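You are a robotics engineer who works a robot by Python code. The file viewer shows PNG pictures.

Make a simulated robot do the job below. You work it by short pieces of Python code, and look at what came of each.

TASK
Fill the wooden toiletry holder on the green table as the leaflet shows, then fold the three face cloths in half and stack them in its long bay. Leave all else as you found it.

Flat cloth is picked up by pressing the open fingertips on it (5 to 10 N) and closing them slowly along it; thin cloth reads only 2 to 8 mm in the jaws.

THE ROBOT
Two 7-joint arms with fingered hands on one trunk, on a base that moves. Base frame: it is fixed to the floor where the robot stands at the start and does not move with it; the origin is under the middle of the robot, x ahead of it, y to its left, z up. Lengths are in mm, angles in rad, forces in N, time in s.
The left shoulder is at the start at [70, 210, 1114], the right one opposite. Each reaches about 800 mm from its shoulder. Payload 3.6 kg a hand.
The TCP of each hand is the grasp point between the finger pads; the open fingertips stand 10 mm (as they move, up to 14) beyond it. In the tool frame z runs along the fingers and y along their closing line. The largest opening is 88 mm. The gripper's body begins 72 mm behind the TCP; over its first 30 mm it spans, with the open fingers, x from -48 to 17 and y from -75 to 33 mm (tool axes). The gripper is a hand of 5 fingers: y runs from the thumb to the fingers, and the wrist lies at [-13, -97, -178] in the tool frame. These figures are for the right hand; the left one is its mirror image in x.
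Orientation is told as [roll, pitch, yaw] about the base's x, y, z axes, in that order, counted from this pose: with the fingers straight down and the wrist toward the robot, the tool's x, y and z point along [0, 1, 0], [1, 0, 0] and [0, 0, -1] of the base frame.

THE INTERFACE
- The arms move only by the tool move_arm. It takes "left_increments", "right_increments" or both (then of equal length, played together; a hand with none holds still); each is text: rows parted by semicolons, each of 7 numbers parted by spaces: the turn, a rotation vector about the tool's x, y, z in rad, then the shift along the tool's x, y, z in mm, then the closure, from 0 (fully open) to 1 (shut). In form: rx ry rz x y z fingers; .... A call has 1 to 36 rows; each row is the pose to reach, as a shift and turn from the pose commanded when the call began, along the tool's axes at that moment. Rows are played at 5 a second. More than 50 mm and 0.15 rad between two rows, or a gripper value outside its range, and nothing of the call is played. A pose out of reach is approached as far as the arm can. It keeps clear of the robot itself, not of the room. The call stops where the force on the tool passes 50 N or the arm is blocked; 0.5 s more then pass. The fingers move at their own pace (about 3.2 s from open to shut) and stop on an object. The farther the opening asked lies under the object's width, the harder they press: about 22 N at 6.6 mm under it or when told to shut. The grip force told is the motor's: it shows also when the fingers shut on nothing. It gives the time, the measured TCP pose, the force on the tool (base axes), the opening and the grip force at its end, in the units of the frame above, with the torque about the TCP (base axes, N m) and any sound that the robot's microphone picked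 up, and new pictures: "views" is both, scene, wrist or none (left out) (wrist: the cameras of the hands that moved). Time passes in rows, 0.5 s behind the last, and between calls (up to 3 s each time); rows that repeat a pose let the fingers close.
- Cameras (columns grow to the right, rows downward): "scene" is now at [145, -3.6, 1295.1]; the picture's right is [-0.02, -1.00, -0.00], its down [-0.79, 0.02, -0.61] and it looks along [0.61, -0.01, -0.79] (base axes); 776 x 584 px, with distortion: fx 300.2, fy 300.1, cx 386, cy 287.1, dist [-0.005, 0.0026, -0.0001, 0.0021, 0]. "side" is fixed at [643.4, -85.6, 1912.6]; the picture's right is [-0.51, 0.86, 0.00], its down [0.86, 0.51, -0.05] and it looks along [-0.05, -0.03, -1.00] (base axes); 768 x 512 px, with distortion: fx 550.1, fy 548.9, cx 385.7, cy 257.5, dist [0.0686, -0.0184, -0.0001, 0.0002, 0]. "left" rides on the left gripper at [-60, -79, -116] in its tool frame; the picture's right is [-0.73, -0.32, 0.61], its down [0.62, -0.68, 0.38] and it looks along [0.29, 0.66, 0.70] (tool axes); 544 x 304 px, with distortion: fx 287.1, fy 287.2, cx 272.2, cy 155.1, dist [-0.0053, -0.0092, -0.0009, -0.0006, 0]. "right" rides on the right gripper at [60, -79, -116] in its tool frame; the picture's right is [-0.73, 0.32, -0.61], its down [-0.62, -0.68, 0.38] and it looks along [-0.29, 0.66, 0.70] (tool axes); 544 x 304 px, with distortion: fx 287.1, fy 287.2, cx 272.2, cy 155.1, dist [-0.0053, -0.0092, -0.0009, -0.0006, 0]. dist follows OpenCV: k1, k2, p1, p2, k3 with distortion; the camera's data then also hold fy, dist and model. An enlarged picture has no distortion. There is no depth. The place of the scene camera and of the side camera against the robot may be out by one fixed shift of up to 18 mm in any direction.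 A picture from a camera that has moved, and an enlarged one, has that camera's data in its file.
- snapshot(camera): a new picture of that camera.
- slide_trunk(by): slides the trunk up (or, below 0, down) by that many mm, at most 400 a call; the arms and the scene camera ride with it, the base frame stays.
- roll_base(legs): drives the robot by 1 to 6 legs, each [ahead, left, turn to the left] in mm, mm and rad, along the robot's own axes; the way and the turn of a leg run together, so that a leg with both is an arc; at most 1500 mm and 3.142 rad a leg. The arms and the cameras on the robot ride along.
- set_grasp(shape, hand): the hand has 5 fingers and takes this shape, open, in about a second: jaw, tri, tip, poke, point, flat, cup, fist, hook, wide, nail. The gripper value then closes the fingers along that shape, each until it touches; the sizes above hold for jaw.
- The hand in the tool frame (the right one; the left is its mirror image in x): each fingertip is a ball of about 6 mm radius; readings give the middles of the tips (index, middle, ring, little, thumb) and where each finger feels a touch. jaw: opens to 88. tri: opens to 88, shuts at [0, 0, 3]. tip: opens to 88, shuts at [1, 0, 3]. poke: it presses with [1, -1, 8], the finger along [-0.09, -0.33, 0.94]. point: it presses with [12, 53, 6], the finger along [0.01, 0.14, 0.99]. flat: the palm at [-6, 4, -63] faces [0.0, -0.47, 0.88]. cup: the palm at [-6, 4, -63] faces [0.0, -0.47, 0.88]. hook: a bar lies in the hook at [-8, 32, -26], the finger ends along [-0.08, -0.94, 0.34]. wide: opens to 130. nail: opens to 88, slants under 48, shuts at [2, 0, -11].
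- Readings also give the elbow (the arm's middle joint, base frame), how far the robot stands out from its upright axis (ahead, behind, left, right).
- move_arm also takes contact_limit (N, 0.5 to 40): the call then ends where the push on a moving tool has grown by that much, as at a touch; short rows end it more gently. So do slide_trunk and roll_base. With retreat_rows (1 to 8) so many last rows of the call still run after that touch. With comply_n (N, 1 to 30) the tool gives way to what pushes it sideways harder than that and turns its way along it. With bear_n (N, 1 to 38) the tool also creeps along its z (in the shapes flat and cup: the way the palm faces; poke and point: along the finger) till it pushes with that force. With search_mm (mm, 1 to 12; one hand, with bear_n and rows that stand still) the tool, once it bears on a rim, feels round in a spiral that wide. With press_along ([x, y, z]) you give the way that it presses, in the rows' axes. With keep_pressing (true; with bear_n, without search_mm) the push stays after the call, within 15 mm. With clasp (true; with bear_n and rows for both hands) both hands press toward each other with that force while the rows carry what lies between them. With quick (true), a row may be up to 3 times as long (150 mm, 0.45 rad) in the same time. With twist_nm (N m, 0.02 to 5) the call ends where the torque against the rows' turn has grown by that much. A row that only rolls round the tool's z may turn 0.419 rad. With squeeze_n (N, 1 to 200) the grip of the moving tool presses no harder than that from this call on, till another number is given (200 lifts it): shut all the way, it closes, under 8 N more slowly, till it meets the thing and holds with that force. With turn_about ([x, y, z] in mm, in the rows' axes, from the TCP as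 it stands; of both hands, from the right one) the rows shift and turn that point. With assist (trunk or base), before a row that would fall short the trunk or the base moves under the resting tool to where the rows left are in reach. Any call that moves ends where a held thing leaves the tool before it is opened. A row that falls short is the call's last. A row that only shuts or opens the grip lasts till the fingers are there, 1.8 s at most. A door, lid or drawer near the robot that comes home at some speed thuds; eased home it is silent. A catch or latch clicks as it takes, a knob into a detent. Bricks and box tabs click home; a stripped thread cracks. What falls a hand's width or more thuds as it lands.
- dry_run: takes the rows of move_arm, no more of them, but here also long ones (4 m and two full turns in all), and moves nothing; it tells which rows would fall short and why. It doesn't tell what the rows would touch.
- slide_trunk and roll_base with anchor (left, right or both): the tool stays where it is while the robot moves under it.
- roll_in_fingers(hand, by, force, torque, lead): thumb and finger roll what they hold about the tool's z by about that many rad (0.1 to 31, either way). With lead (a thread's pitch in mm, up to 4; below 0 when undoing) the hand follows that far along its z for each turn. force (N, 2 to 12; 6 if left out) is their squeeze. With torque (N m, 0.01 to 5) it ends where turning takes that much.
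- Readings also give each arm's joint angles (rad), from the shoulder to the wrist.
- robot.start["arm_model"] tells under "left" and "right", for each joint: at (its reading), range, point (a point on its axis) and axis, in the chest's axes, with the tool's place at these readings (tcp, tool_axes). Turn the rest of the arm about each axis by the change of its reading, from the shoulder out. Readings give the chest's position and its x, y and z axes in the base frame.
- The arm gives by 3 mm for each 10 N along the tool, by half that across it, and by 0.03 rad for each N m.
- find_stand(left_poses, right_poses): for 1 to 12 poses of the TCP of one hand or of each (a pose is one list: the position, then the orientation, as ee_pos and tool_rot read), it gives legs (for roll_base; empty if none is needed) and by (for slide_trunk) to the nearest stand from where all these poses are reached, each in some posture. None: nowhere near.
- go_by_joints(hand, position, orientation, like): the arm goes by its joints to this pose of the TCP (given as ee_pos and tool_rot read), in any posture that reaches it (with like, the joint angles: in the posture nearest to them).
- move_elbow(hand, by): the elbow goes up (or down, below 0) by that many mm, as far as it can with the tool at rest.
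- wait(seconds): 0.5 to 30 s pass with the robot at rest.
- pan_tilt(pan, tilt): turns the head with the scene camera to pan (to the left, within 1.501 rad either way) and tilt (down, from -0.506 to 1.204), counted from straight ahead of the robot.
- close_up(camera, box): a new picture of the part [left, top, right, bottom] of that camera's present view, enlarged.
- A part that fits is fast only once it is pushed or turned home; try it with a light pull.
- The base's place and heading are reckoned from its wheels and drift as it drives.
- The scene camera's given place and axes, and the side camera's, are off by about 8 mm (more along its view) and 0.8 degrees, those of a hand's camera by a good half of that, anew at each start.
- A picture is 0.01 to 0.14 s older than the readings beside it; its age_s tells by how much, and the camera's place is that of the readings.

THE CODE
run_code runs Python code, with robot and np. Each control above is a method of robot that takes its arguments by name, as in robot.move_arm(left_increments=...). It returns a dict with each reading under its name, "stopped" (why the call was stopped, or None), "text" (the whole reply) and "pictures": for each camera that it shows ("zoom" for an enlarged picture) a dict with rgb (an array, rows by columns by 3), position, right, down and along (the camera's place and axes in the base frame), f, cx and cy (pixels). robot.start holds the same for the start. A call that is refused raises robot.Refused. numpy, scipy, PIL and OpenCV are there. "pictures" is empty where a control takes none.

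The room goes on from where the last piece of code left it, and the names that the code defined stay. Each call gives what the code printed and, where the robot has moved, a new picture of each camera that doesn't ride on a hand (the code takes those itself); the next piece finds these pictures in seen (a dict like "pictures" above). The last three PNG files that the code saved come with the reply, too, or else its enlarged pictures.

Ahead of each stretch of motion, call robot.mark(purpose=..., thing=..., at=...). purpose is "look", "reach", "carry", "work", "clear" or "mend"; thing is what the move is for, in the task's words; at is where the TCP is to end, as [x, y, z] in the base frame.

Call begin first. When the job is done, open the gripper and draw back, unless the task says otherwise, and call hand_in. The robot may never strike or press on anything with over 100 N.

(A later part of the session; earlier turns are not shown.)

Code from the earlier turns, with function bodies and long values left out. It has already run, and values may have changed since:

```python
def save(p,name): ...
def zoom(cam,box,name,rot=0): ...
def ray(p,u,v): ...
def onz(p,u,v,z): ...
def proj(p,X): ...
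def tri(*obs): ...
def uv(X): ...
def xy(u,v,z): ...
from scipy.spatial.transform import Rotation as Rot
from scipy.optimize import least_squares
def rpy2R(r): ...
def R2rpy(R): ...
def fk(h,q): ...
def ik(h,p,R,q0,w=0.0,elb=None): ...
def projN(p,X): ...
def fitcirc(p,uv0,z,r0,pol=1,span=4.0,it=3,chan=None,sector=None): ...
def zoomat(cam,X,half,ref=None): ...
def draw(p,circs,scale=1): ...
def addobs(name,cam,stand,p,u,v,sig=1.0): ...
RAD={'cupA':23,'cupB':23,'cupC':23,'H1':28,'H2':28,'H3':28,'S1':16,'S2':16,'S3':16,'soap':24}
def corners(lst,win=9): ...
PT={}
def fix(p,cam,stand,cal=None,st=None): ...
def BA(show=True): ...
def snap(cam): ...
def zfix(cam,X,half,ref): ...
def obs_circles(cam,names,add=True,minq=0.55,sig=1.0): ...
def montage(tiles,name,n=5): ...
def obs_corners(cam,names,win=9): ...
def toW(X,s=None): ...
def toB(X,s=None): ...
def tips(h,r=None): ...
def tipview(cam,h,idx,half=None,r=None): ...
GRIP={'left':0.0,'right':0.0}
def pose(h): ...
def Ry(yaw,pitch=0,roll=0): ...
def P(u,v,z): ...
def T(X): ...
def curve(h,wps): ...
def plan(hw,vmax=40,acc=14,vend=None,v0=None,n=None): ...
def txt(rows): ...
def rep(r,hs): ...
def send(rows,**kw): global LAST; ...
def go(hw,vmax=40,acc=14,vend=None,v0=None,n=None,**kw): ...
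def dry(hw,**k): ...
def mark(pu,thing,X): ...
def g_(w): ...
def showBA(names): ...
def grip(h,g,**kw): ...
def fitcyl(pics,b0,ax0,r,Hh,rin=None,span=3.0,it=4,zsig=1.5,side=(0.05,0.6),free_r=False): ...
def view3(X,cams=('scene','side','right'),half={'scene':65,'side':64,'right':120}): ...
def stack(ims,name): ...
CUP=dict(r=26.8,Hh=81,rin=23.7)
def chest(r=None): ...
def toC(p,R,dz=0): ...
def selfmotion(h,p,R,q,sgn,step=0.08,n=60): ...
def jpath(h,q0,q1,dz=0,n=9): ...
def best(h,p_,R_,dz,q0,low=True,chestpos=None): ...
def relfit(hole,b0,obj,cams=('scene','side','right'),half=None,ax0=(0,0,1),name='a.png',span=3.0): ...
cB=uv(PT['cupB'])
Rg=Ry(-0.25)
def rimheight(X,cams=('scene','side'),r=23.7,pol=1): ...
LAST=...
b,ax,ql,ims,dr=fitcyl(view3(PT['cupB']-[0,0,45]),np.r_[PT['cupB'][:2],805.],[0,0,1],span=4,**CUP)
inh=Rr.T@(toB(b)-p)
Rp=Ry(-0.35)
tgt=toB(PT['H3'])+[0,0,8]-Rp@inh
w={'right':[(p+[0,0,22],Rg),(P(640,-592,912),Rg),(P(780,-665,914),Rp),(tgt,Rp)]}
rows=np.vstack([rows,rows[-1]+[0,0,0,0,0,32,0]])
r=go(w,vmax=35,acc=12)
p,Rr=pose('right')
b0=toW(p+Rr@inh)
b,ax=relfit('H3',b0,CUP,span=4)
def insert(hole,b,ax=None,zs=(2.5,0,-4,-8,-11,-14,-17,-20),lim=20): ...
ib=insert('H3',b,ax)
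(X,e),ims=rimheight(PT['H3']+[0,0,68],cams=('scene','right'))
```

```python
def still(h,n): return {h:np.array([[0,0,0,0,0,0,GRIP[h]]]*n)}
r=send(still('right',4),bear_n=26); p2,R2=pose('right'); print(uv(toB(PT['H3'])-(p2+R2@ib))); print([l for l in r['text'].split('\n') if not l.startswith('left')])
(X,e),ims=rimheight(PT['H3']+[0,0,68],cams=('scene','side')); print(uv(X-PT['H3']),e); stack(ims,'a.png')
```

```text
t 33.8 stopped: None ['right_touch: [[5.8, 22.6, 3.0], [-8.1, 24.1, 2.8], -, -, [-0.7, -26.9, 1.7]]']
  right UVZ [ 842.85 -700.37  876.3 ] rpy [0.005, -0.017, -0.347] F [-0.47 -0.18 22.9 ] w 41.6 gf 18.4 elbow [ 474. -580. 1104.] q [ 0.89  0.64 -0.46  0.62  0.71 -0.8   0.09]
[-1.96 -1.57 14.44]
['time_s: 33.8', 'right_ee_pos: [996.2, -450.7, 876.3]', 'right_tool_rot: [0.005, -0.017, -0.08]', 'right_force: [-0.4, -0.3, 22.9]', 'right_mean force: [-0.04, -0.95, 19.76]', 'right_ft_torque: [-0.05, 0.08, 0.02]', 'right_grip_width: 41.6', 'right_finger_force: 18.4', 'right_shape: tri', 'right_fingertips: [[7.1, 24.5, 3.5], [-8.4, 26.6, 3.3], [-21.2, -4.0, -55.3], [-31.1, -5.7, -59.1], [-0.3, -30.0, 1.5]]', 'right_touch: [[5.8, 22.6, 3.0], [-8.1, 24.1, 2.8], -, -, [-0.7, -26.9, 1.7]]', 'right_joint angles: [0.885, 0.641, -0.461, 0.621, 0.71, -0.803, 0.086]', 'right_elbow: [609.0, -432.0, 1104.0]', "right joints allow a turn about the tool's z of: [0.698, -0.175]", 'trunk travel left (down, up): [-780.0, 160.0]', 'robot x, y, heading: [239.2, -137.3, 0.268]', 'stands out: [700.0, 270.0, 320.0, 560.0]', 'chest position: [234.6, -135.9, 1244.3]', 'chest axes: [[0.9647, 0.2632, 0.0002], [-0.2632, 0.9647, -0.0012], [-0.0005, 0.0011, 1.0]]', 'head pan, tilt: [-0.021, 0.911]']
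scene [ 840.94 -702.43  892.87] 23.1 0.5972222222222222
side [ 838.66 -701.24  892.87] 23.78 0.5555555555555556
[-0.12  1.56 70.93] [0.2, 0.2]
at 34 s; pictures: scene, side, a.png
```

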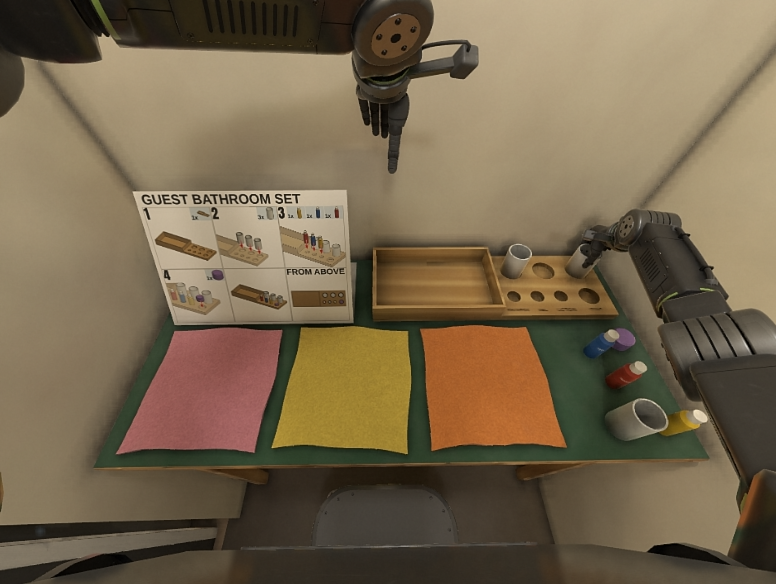

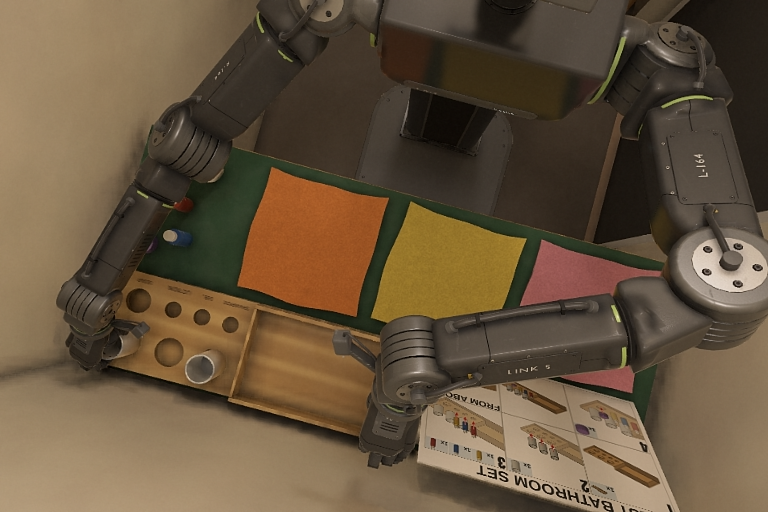

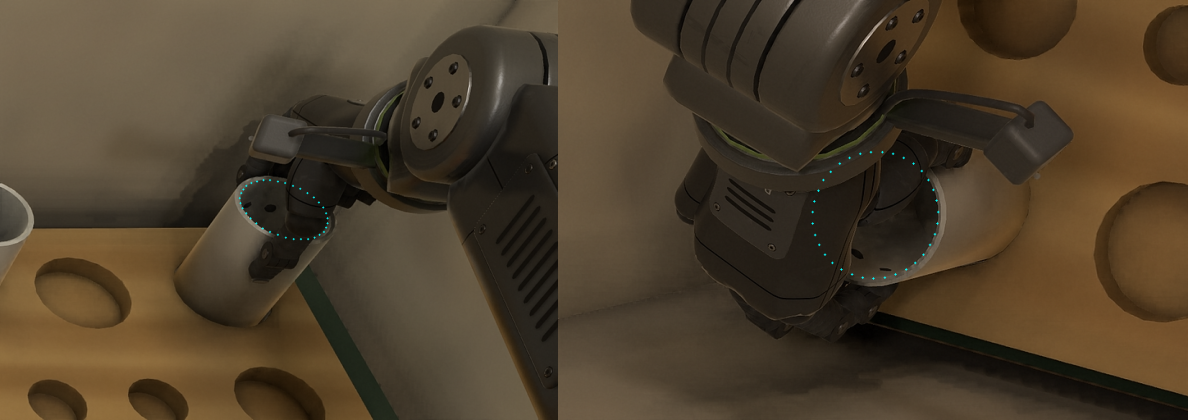

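```python
r=send(still('right',7),bear_n=37); p2,R2=pose('right'); print(uv(toB(PT['H3'])-(p2+R2@ib))); print([l for l in r['text'].split('\n') if not l.startswith('left')])
def rimrel(hole,ref,z,r=23.7,cams=('scene','side'),pol=1,sect=2.0):
    """height of a rim over the holder, cameras aligned on a free hole"""
    ob=[];ims=[]
    for cam in cams:
        s=snap(cam); d=np.zeros(3)
        if ref:
            p_,q=zfix(cam,PT[ref],65,s); c,rr,ql,E=fitcirc(q,projN(q,PT[ref])[0],PT[ref][2],RAD[ref],span=4,it=4)
            if ql>0.7: d=c-PT[ref]
        X=PT[hole]+[0,0,z]; p_,q=zfix(cam,X,65 if cam!='right' else 120,s); q['position']=q['position']-d
        v=q['position']-X; a=np.arctan2(v[1],v[0])
        c,rr,ql,E=fitcirc(q,projN(q,X)[0],X[2],r,pol=pol,span=4,it=3,sector=(a-sect,a+sect))
        so=least_squares(lambda w:np.hypot(E[:,0]-w[0],E[:,1]-w[1])-r,c[:2],loss='cauchy',f_scale=0.3); c[:2]=so.x
        px=projN(q,c)[0]; o,dd=ray(q,*px); t=((PT[hole]-o)[:2]@dd[:2])/(dd[:2]@dd[:2]); print('  ',cam,'if centred: height',round((o+t*dd)[2]-PT[hole][2],2),'q',round(np.mean(np.abs(so.fun)<0.5),2),'d',d)
        ob.append((q,*px)); ims.append(draw(q,[(c,r)]))
    X,e=tri(*ob) if len(ob)>1 else (c,0); print('  ',hole,'rim',uv(X-PT[hole]),e); return ims
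ims=rimrel('H3','soap',69)+rimrel('H1','S1',70); stack(ims,'a.png')
```

```text
t 35.4 stopped: None ['right_touch: [[6.1, 20.7, 3.3], [-6.6, 23.6, 1.6], [-24.5, 11.8, -25.6], -, [-0.8, -27.9, 2.4]]']
  right UVZ [ 843.68 -699.98  869.9 ] rpy [-0.003, -0.028, -0.349] F [-1.78 -0.44 34.8 ] w 40.9 gf 17.0 elbow [ 480. -573. 1106.] q [ 0.91  0.61 -0.46  0.55  0.71 -0.76  0.06]
[-3.29 -1.22 20.86]
['time_s: 35.4', 'right_ee_pos: [996.9, -450.1, 869.9]', 'right_tool_rot: [-0.003, -0.028, -0.082]', 'right_force: [-1.6, -0.9, 34.8]', 'right_mean force: [-0.79, -0.14, 28.57]', 'right_ft_torque: [-0.29, -0.02, -0.05]', 'right_grip_width: 40.9', 'right_finger_force: 17.0', 'right_shape: tri', 'right_fingertips: [[7.5, 23.1, 3.4], [-7.5, 25.6, 1.8], [-21.2, -4.0, -55.3], [-31.1, -5.7, -59.1], [-0.4, -30.4, 2.1]]', 'right_touch: [[6.1, 20.7, 3.3], [-6.6, 23.6, 1.6], [-24.5, 11.8, -25.6], -, [-0.8, -27.9, 2.4]]', 'right_joint angles: [0.908, 0.613, -0.464, 0.548, 0.707, -0.756, 0.056]', 'right_elbow: [613.0, -424.0, 1106.0]', "right joints allow a turn about the tool's z of: [0.698, 0.0]", 'trunk travel left (down, up): [-780.0, 160.0]', 'robot x, y, heading: [239.2, -137.4, 0.268]', 'stands out: [700.0, 270.0, 330.0, 560.0]', 'chest position: [231.7, -134.8, 1244.4]', 'chest axes: [[0.9648, 0.263, 0.0023], [-0.263, 0.9648, -0.0028], [-0.003, 0.0021, 1.0]]', 'head pan, tilt: [-0.021, 0.911]']
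   scene if centred: height 70.31 q 0.5 d [-0.44 -0.16  0.  ]
   side if centred: height 68.84 q 0.54 d [-0.46  0.21  0.  ]
   H3 rim [-0.24  1.07 70.98] [0.0, 0.0]
   scene if centred: height 70.26 q 1.0 d [-0.74 -0.06  0.  ]
   side if centred: height 66.75 q 1.0 d [-0.79  0.23  0.  ]
   H1 rim [ 0.19  2.1  71.09] [0.1, 0.1]
at 35 s; pictures: scene, side
```

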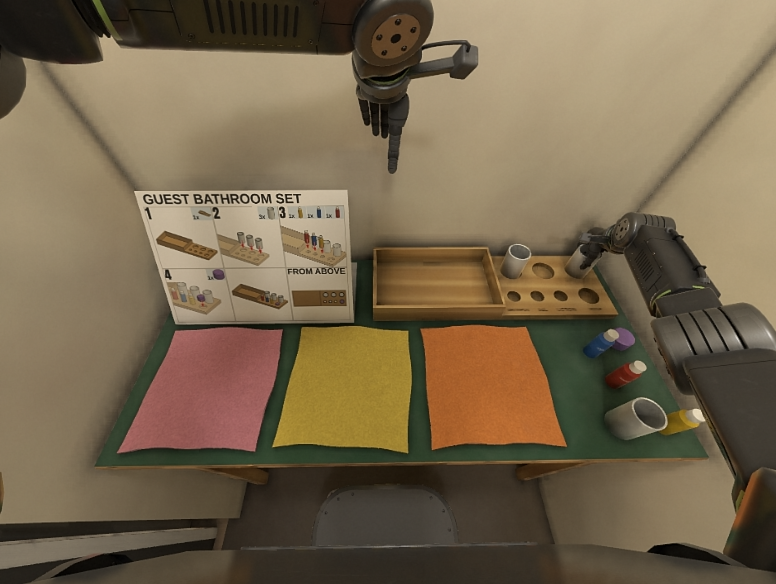

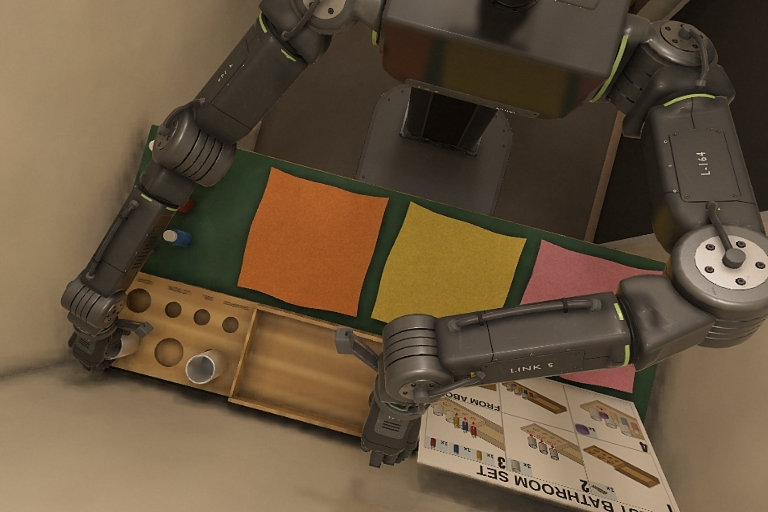

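```python
r=send({'right':np.array([[0,0,0,0,0,-z,GRIP['right']] for z in(6,12,16)])})
print(r['right_fingertips'])
ims=rimrel('H3','soap',69); stack(ims,'a.png')
```

```text
t 36.6 stopped: None ['right_touch: [[6.0, 21.6, 3.1], [-7.1, 23.3, 1.1], -, -, [-0.8, -27.8, 2.4]]']
  right UVZ [ 843.41 -700.22  871.2 ] rpy [0.002, -0.014, -0.347] F [0.76 1.24 8.5 ] w 40.9 gf 17.2 elbow [ 472. -580. 1101.] q [ 0.87  0.64 -0.46  0.63  0.7  -0.8   0.1 ]
[[7.5, 23.1, 3.4], [-7.9, 26.5, 1.4], [-21.2, -4.0, -55.3], [-31.1, -5.7, -59.1], [-0.4, -30.4, 2.1]]
   scene if centred: height 70.38 q 0.6 d [-0.32 -0.27  0.  ]
   side if centred: height 67.52 q 0.49 d [-0.47  0.08  0.  ]
   H3 rim [-1.83  2.06 72.5 ] [0.3, 0.3]
at 37 s; pictures: scene, side, a.png
```

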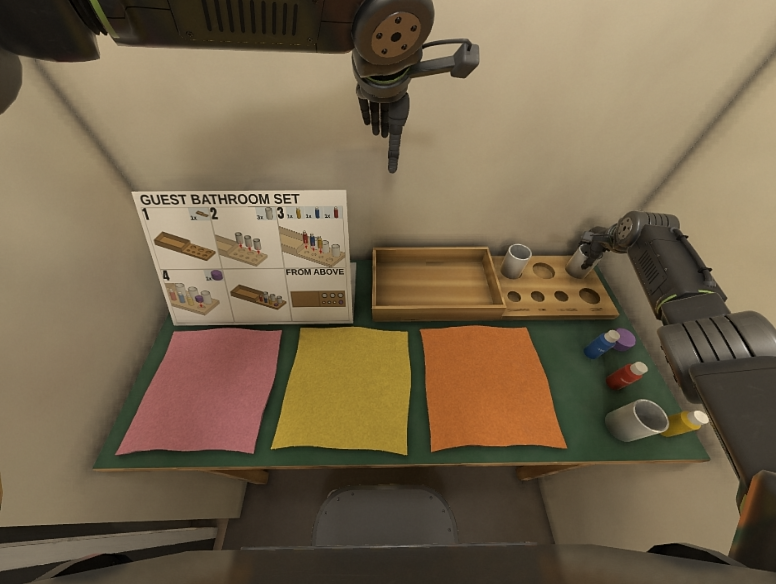

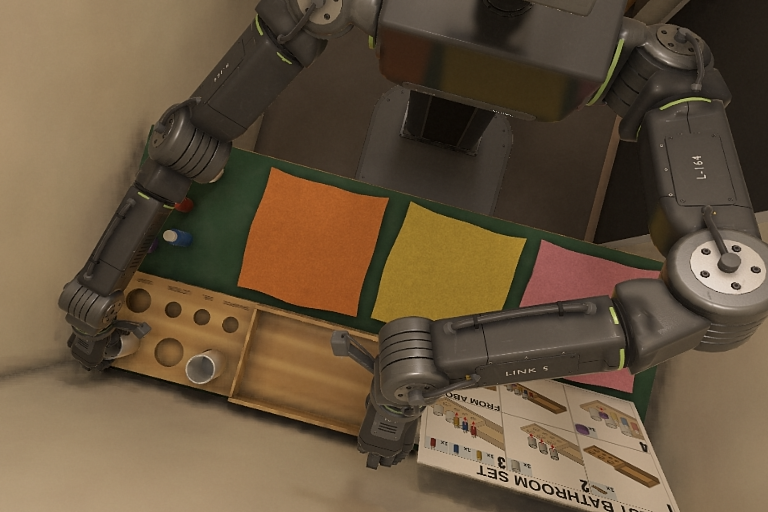

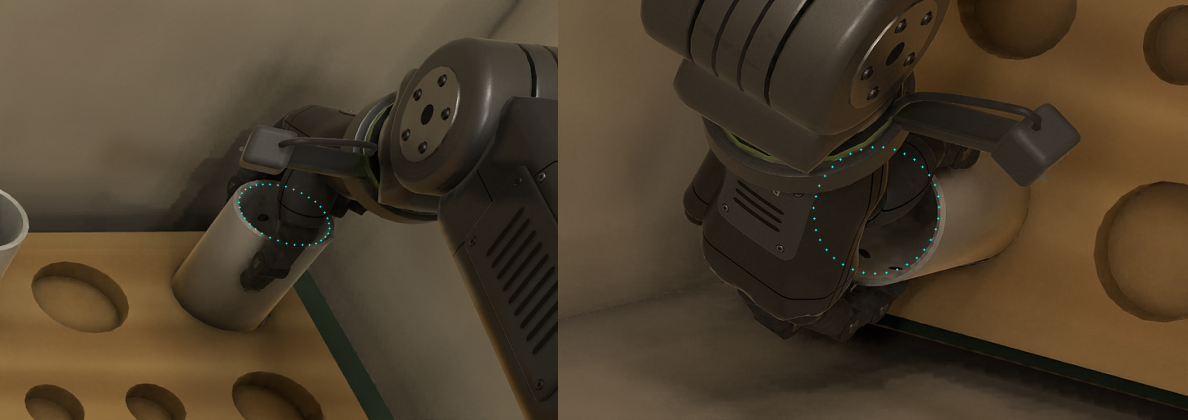

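```python
r=send({'right':np.array([[0,0,0,0,0,-z,GRIP['right']] for z in(5,9)])})
ims=rimrel('H3','soap',71); stack(ims,'a.png')
```

```text
t 37.5 stopped: None ['right_touch: [[6.1, 20.6, 2.8], [-7.7, 24.4, 3.1], -, -, [-1.4, -27.1, 2.0]]']
  right UVZ [ 841.81 -701.54  875.5 ] rpy [0.002, -0.009, -0.349] F [ 0.21 -0.37 -0.9 ] w 40.6 gf 15.6 elbow [ 468. -585. 1100.] q [ 0.86  0.66 -0.46  0.68  0.7  -0.83  0.12]
   scene if centred: height 72.62 q 0.24 d [-0.59 -0.49  0.  ]
   side if centred: height 75.72 q 0.62 d [-0.85 -0.15  0.  ]
   H3 rim [-0.46 -2.1  71.91] [0.5, 0.5]
at 38 s; pictures: scene, side, a.png
```

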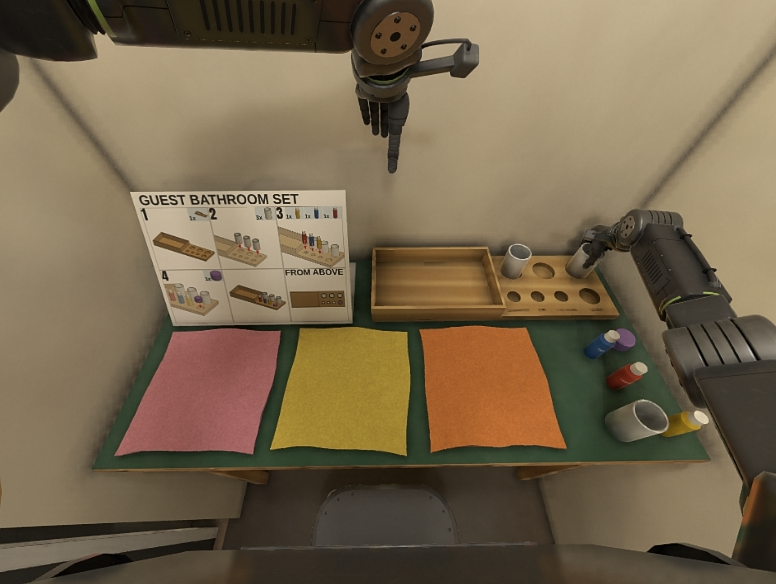

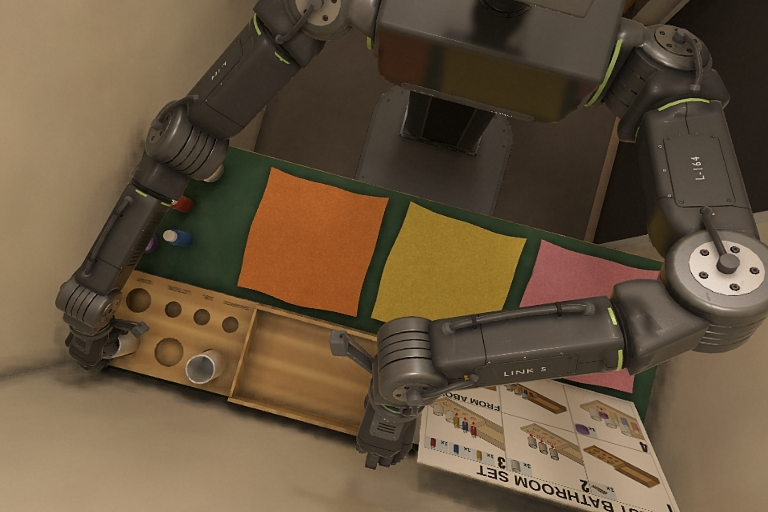

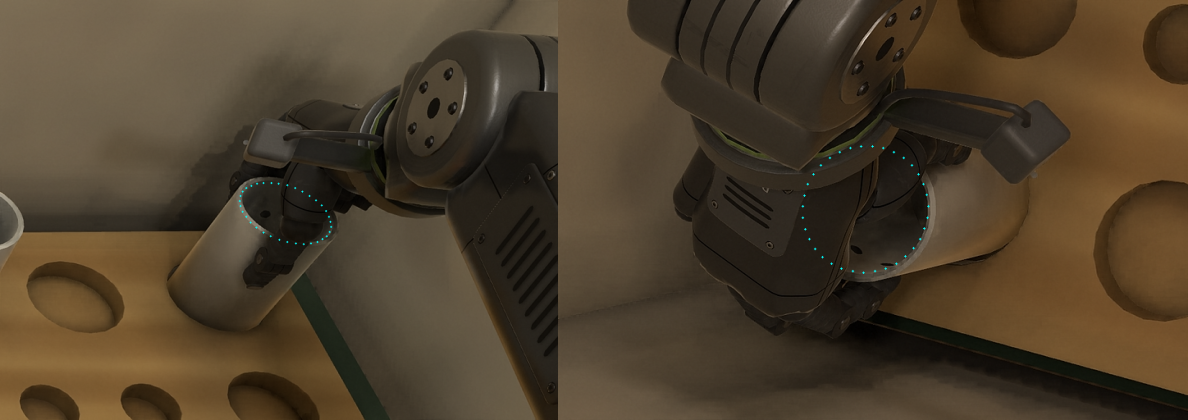

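```python
p,Rr=pose('right'); mark('clear','cup',p+[0,0,55])
r=send({'right':np.array([[0,0,0,0,0,3.5,GRIP['right']],[0,0,0,0,0,3.5,g_(66)]])})
p,Rr=pose('right'); cA=uv(PT['cupA']); Rg=Ry(-0.15); tgt=P(cA[0],cA[1],871)+Rg[:,1]*2
mark('reach','cup',tgt)
w={'right':[(p+[0,0,30],Rr),(P(800,-695,938),Ry(-0.33)),(P(520,-652,945),Ry(-0.17),g_(70)),(tgt+[0,0,42],Rg,g_(70))]}
rows=plan(w)['right']; print(robot.dry_run(right_increments=txt(np.vstack([rows,rows[-1]+[0,0,0,0,0,42,0]])))['text'].split('\n')[0])
r=go(w)
ims=rimrel('H3','soap',70); 
p_,q=zfix('right',PT['cupA']-[0,0,30],130,snap('right')); ims.append(draw(q,[(PT['cupA'],26.8),(PT['cupA']-[0,0,81],26.8)])); stack(ims,'a.png')
```

```text
t 39.3 stopped: None []
  right UVZ [ 841.92 -701.88  871.7 ] rpy [0.002, -0.009, -0.349] F [0.34 0.11 0.4 ] w 65.5 gf 0.2 elbow [ 469. -583. 1100.] q [ 0.86  0.65 -0.46  0.66  0.7  -0.82  0.11]
every row is in reach
t 43.5 stopped: None []
  right UVZ [ 467.44 -646.89  912.8 ] rpy [0.002, 0.003, -0.154] F [0.15 0.17 0.3 ] w 68.2 gf 0.0 elbow [  82. -588. 1071.] q [-0.88  0.56  0.8   2.29  0.89 -1.06  0.04]
   scene if centred: height 70.36 q 1.0 d [-0.74 -0.51  0.  ]
   side if centred: height 69.85 q 1.0 d [-0.85 -0.12  0.  ]
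   H3 rim [-1.41 -0.1  71.01] [0.1, 0.1]
at 44 s; pictures: scene, side, a.png
```

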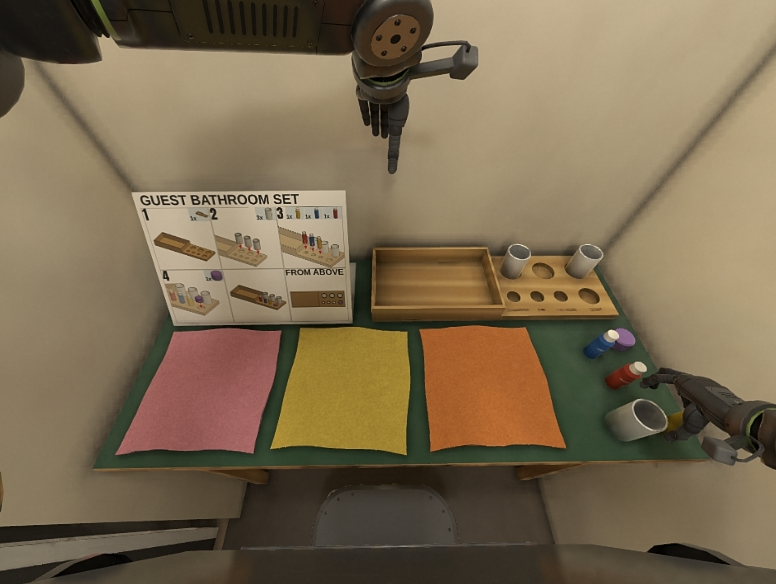

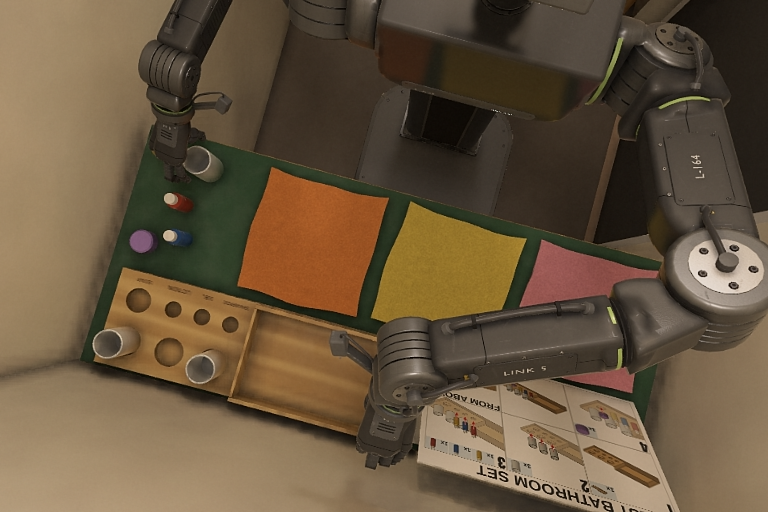

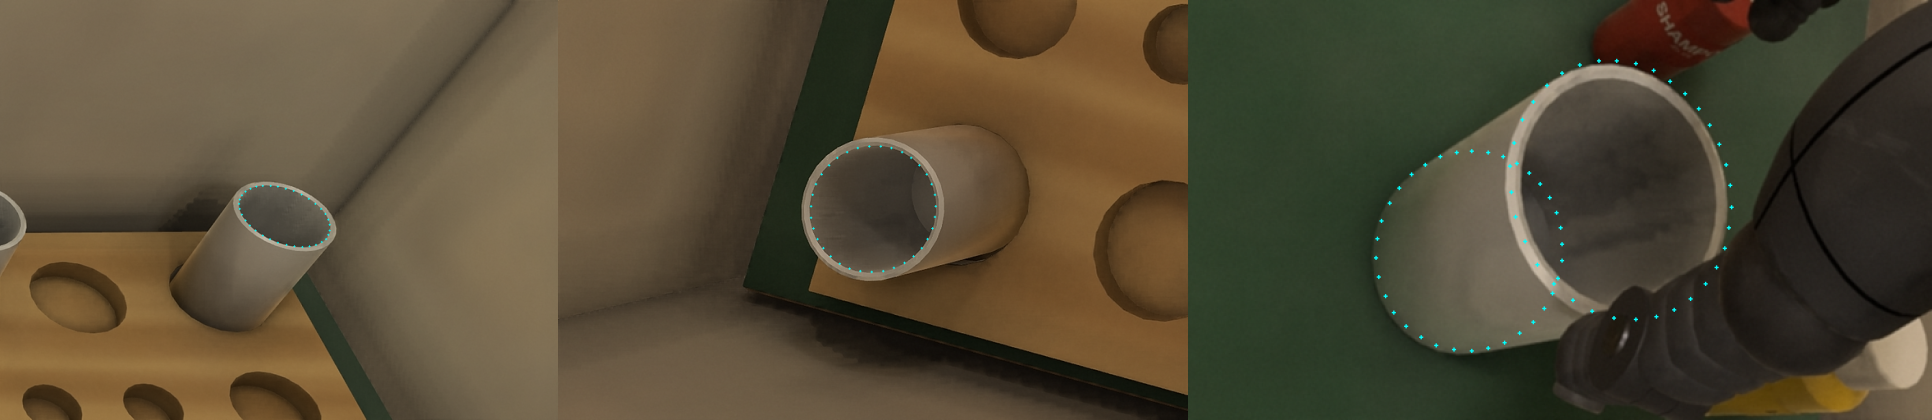

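```python
r=go({'right':[(tgt+[-0.5,0.5,0],Rg,g_(64))]},vmax=25,acc=12)
r=grip('right',g_(40),squeeze_n=13)
b,ax,ql,ims,dr=fitcyl(view3(PT['cupA']-[0,0,45],('side','right')),np.r_[PT['cupA'][:2],805.],[0,0,1],span=4,**CUP); print(uv(b),uv(ax)*100,ql,dr); stack(ims,'b.png')
p,Rr=pose('right'); inh=Rr.T@(toB(b)-p); print('in hand',inh)
Rp=Ry(-0.25); tgt=toB(PT['H2'])+[0,0,9]-Rp@inh
w={'right':[(p+xy(0,4,16),Rg),(P(510,-600,905),Rg),(P(600,-585,914),Ry(-0.18)),(P(780,-610,914),Rp),(tgt,Rp)]}
rows=plan(w)['right']; s=robot.dry_run(right_increments=txt(np.vstack([rows,rows[-1]+[0,0,0,0,0,26,0]])))['text'].split('\n')[0]; print(s)
if 'every row' in s and np.linalg.norm(inh[:2]-[0,-2.5])<3.5:
    mark('carry','cup',tgt-[0,0,20])
    r=go(w,vmax=35,acc=12)
    p,Rr=pose('right'); b0=toW(p+Rr@inh)
    b,ax=relfit('H2',b0,CUP,span=4)
```

```text
t 44.7 stopped: None []
  right UVZ [ 466.04 -646.71  870.9 ] rpy [-0.005, -0.004, -0.145] F [0.  0.  0.5] w 63.7 gf 0.1 elbow [  82. -575. 1060.] q [-0.86  0.52  0.69  2.2   0.83 -0.95 -0.02]
t 46.0 stopped: None ['right_touch: [[6.5, 24.2, 3.4], [-5.8, 26.4, 4.1], -, -, [-1.6, -25.3, 3.4]]']
  right UVZ [ 466.16 -646.64  871.1 ] rpy [-0.007, -0.005, -0.145] F [-0.01 -0.41  0.4 ] w 45.8 gf 12.7 elbow [  82. -575. 1059.] q [-0.86  0.52  0.69  2.2   0.83 -0.95 -0.02]
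[ 465.71 -648.02  802.88] [ 0.32 -0.99 99.99] 0.6232876712328768 0.2887026939303591
in hand [-0.95 -0.59 68.22]
every row is in reach
t 49.5 stopped: None ['right_touch: [[6.6, 25.0, 2.6], [-5.9, 27.1, 3.3], -, -, [-0.6, -26.5, 1.5]]']
  right UVZ [ 839.81 -616.08  901.8 ] rpy [0.009, 0.002, -0.251] F [-0.36  0.2  -0.2 ] w 44.4 gf 13.6 elbow [ 449. -572. 1063.] q [ 0.7   0.59 -0.29  1.09  0.51 -1.08  0.23]
  hole in scene [-0.79 -0.16] 1.0
  hole in side [-1.12  0.08] 0.6
  hole in right [0.36 0.54] 0.92
  bottom-hole [0.03 1.07 9.91] tilt% [ 0.88 -3.95] q 0.84 dr 0.06 bottom-pred [-1.03  1.66  1.21]
at 50 s; pictures: scene, side, b.png, a.png
```

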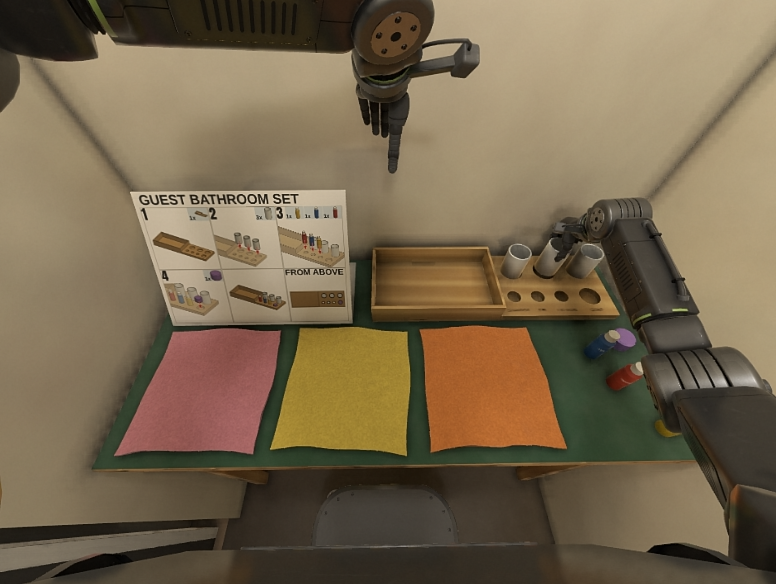

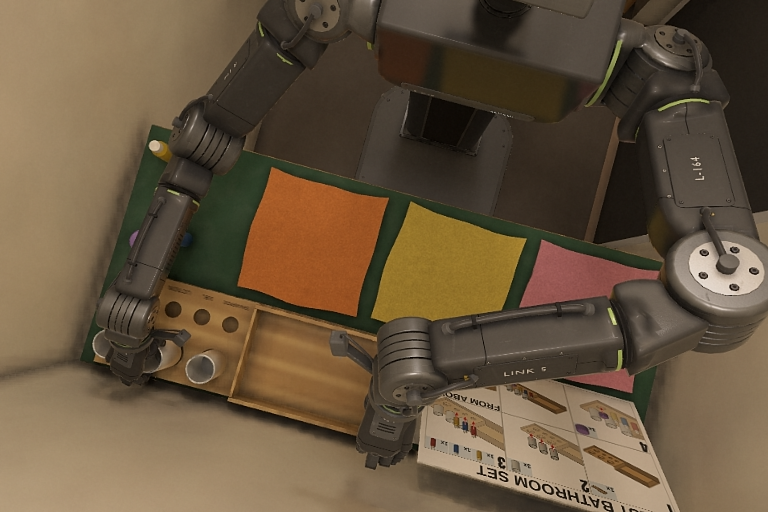

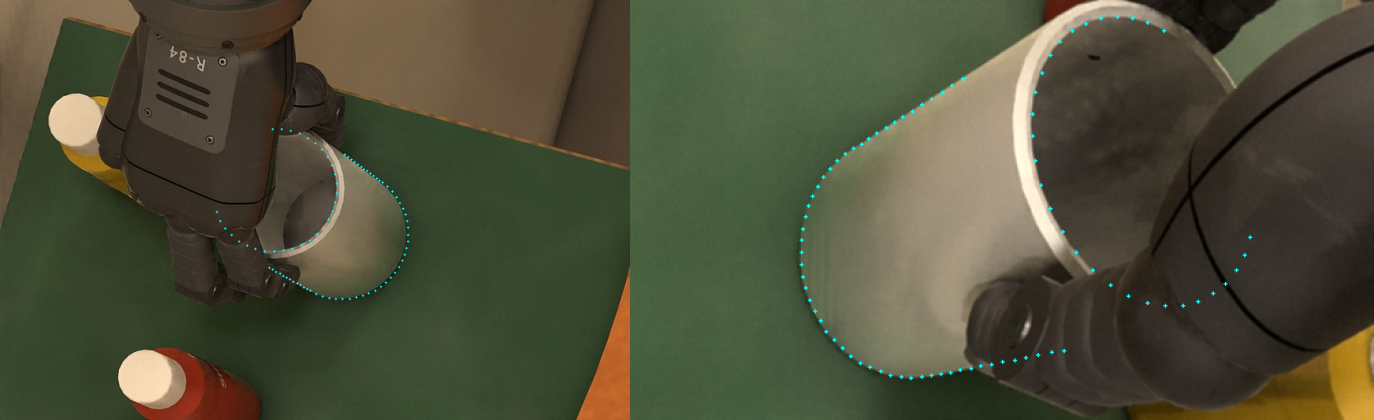

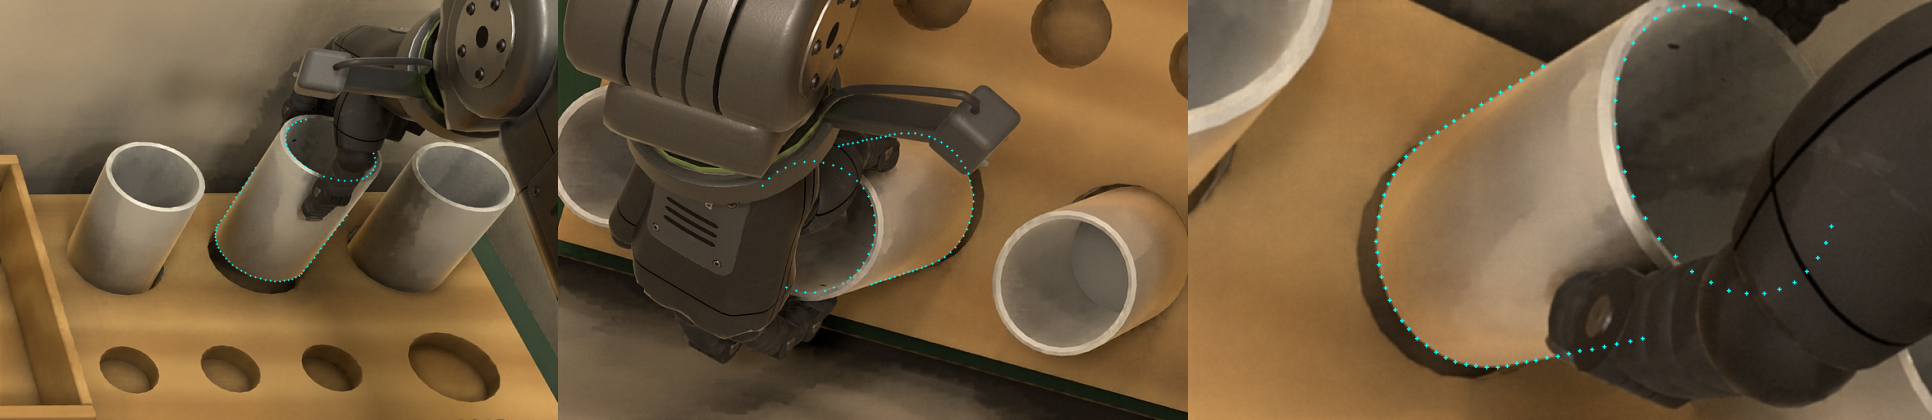

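```python
ib=insert('H2',b,ax,zs=(4,1,-3,-7,-10,-12.5),lim=4)
p,Rr=pose('right'); dep=(toB(PT['H2'])-(p+Rr@ib))[2]
if dep>8.5:
    mark('clear','cup',p+[0,0,50])
    r=grip('right',g_(66))
    p,Rr=pose('right'); c=uv(PT['red']); Rg=Ry(-0.2); tgt=P(c[0],c[1],884)+Rg[:,1]*1
    mark('reach','red shampoo bottle',tgt)
    w={'right':[(p+[0,0,28],Rr,g_(66)),(P(800,-620,935),Rg,g_(62)),(P(590,-668,940),Rg,g_(44)),(tgt+[0,0,32],Rg,g_(42))]}
    r=go(w)
    ims=rimrel('H2','S2',70)
    p_,q=zfix('right',PT['red']-[0,0,30],130,snap('right')); ims.append(draw(q,[(PT['red'],10.2),(PT['red']-[0,0,84],14.7),(PT['red']-[0,0,22],14.7)])); stack(ims,'a.png')
```

```text
t 51.0 stopped: None ['right_touch: [[7.0, 24.1, 3.4], [-5.8, 27.5, 2.8], -, -, [-1.1, -24.1, 2.3]]']
  right UVZ [ 839.1  -614.53  880.6 ] rpy [-0.03, -0.017, -0.25] F [0.32 0.02 1.9 ] w 44.4 gf 13.0 elbow [ 446. -567. 1056.] q [ 0.67  0.58 -0.31  1.07  0.46 -1.02  0.25]
  bottom under the top by [ 0.1   0.23 11.31]
t 52.7 stopped: None []
  right UVZ [ 839.22 -614.46  879.2 ] rpy [-0.03, -0.016, -0.25] F [-0.36  0.2   0.2 ] w 65.5 gf 0.0 elbow [ 446. -567. 1055.] q [ 0.67  0.57 -0.31  1.07  0.46 -1.02  0.25]
t 55.6 stopped: None []
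  right UVZ [ 548.96 -673.68  916.4 ] rpy [0.0, 0.0, -0.201] F [0.35 0.53 0.2 ] w 42.3 gf 0.0 elbow [ 161. -632. 1059.] q [-0.61  0.77  0.63  2.09  0.83 -1.12  0.18]
   scene if centred: height 70.54 q 1.0 d [-0.63 -0.39  0.  ]
   side if centred: height 69.15 q 1.0 d [-0.82 -0.12  0.  ]
   H2 rim [-0.56  0.6  71.15] [0.1, 0.1]
at 56 s; pictures: scene, side, a.png
```

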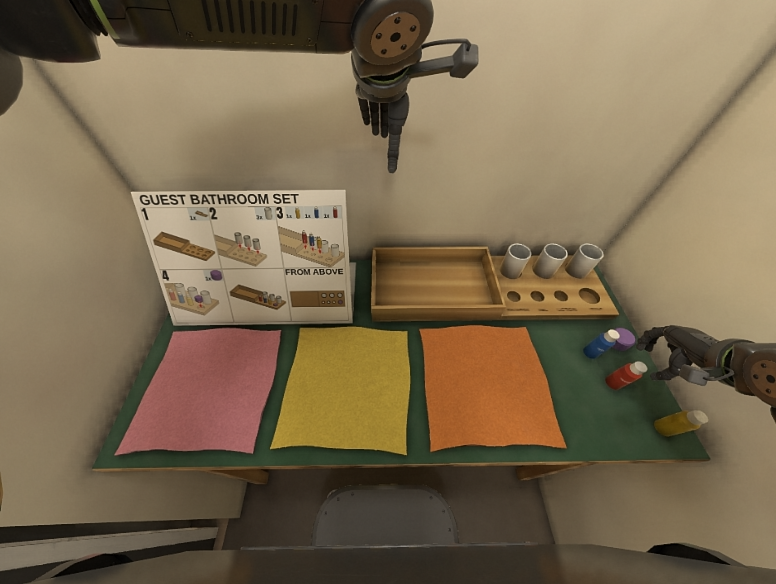

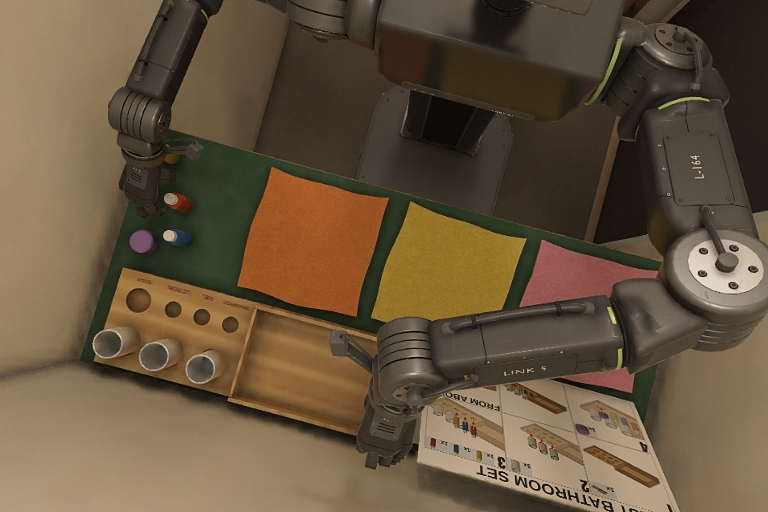

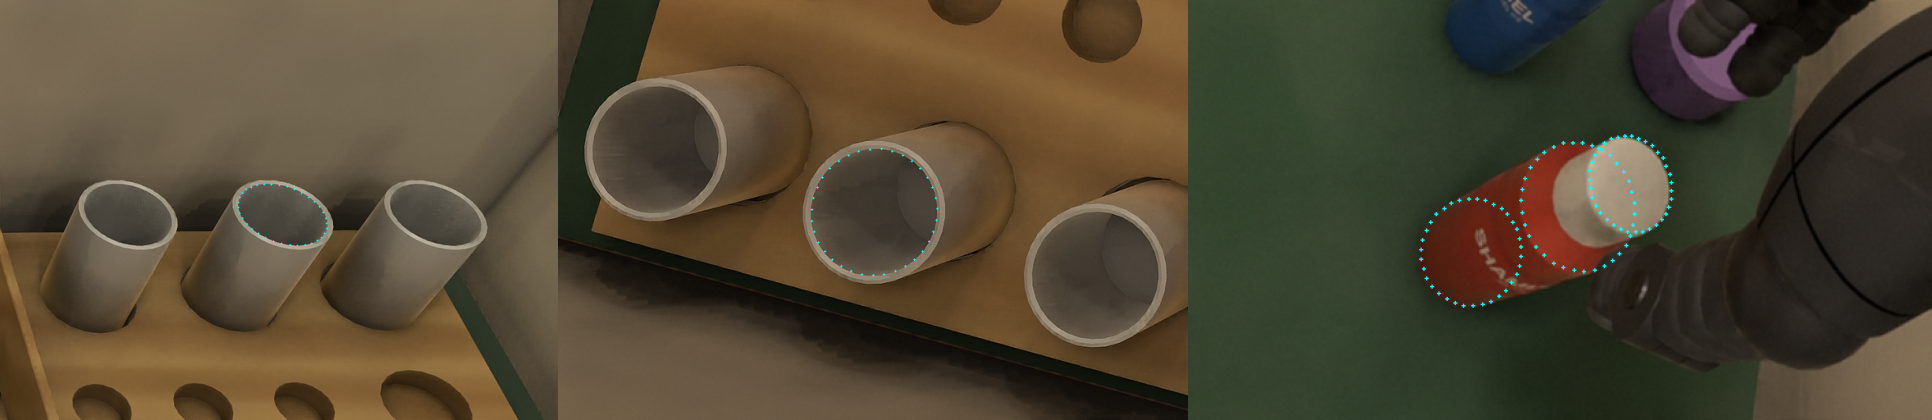

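```python
BOT=dict(r=14.75,Hh=62,side=(0.08,0.9))
r=go({'right':[(tgt,Rg,g_(32))]},vmax=20,acc=10)
r=grip('right',g_(6),squeeze_n=9); print(r['right_fingertips'])
b,ax,ql,ims,dr=fitcyl(view3(PT['red']-[0,0,45],half={'scene':65,'side':64,'right':90}),np.r_[PT['red'][:2],805.],[0,0,1],span=4,**BOT); print(uv(b),uv(ax)*100,ql,dr); stack(ims,'a.png')
p,Rr=pose('right'); inh=Rr.T@(toB(b)-p); print('in hand',inh)
```

```text
t 56.9 stopped: None []
  right UVZ [ 549.7 -674.4  883.5] rpy [-0.002, 0.002, -0.202] F [-0.15 -0.17  0.1 ] w 30.4 gf 0.0 elbow [ 161. -625. 1049.] q [-0.59  0.74  0.56  2.02  0.78 -1.04  0.16]
t 58.1 stopped: None ['right_touch: [[3.7, 9.0, 1.7], [-5.6, 11.0, 2.9], -, -, [-1.1, -8.9, 2.5]]']
  right UVZ [ 549.75 -674.21  883.4 ] rpy [-0.002, 0.002, -0.202] F [ 0.04 -0.22  0.1 ] w 17.8 gf 5.9 elbow [ 161. -625. 1049.] q [-0.59  0.73  0.56  2.02  0.78 -1.04  0.16]
[[7.1, 13.3, 1.5], [-5.8, 14.9, 3.0], [-20.3, -4.7, -50.8], [-30.1, -7.2, -55.9], [0.8, -12.8, 1.9]]
[ 547.82 -673.38  804.3 ] [ 2.29 -2.09 99.95] 0.8121212121212121 0.3000937996518338
in hand [ 0.58 -1.9  79.1 ]
at 58 s; pictures: scene, side, a.png
```

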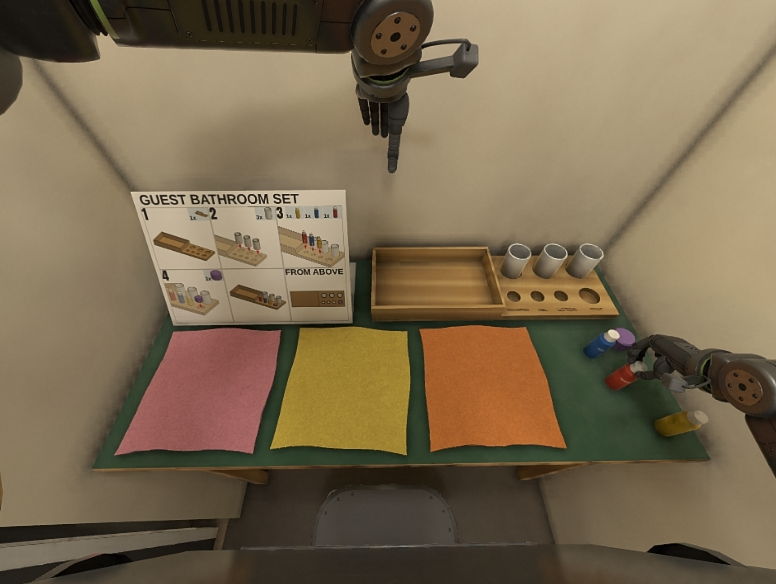

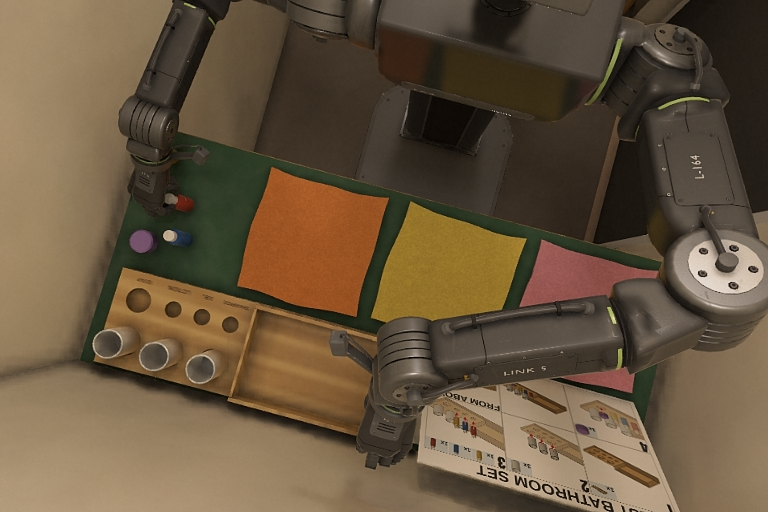

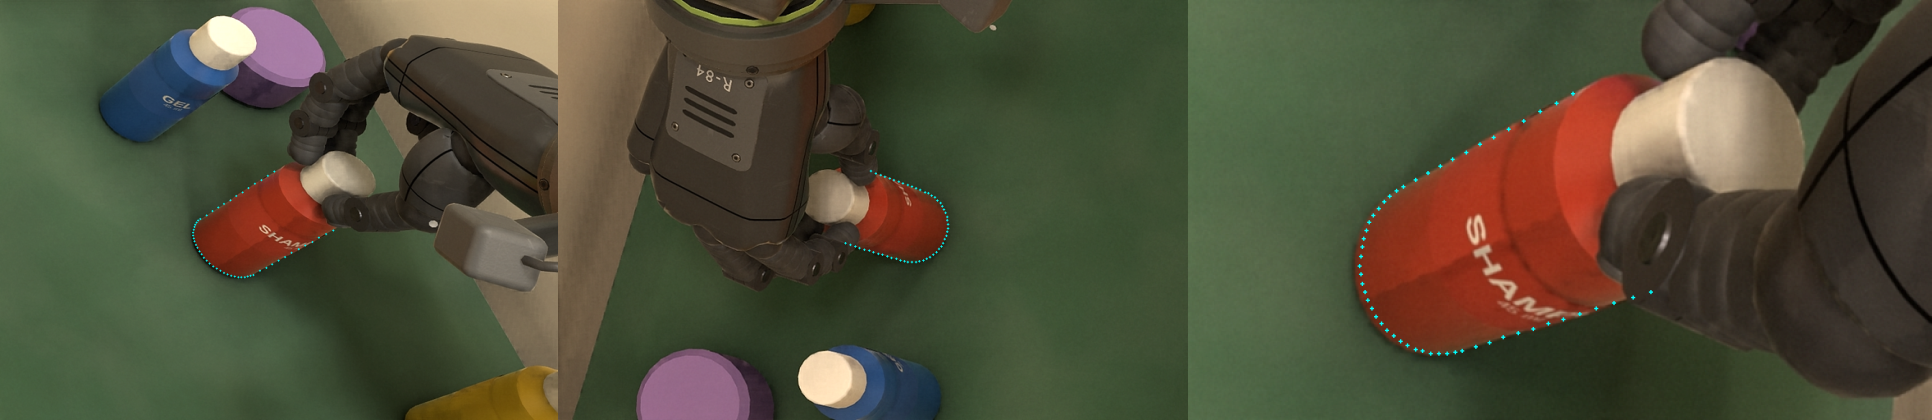

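```python
BOT['r']=14.95
Rp=Ry(-0.2); tgt=toB(PT['S1'])+xy(-0.7,0,9)-Rp@inh
w={'right':[(p+xy(0,3,14),Rg),(P(575,-622,918),Rg),(P(650,-565,928),Rp),(P(735,-523,926),Rp),(tgt,Rp)]}
mark('carry','red shampoo bottle',tgt-[0,0,20])
r=go(w,vmax=32,acc=10); print(r['right_fingertips'])
p,Rr=pose('right'); b0=toW(p+Rr@inh); HB={'scene':65,'side':64,'right':90}
b,ax=relfit('S1',b0,BOT,span=5,half=HB)
```

```text
t 61.3 stopped: None ['right_touch: [[3.8, 8.5, 3.5], [-6.1, 11.3, 3.0], -, -, [-2.0, -8.3, 2.3]]']
  right UVZ [ 757.16 -516.6   914.2 ] rpy [0.002, 0.0, -0.195] F [-0.32 -0.02 -0.8 ] w 15.0 gf 6.1 elbow [ 386. -617. 1056.] q [ 0.48  0.8  -0.5   1.72  0.52 -1.25  0.68]
[[6.8, 12.2, 2.7], [-5.8, 14.9, 3.0], [-21.0, -4.2, -55.0], [-30.8, -4.9, -58.9], [0.2, -12.7, 2.1]]
  hole in scene [-0.82 -0.39] 0.98
  hole in side [-1.1   0.16] 0.98
  hole in right [-0.17  0.83] 1.0
  bottom-hole [-1.84 -1.23  9.35] tilt% [1.65 0.02] q 0.77 dr -0.1 bottom-pred [-1.05 -1.73 -0.85]
at 61 s; pictures: scene, side, a.png
```

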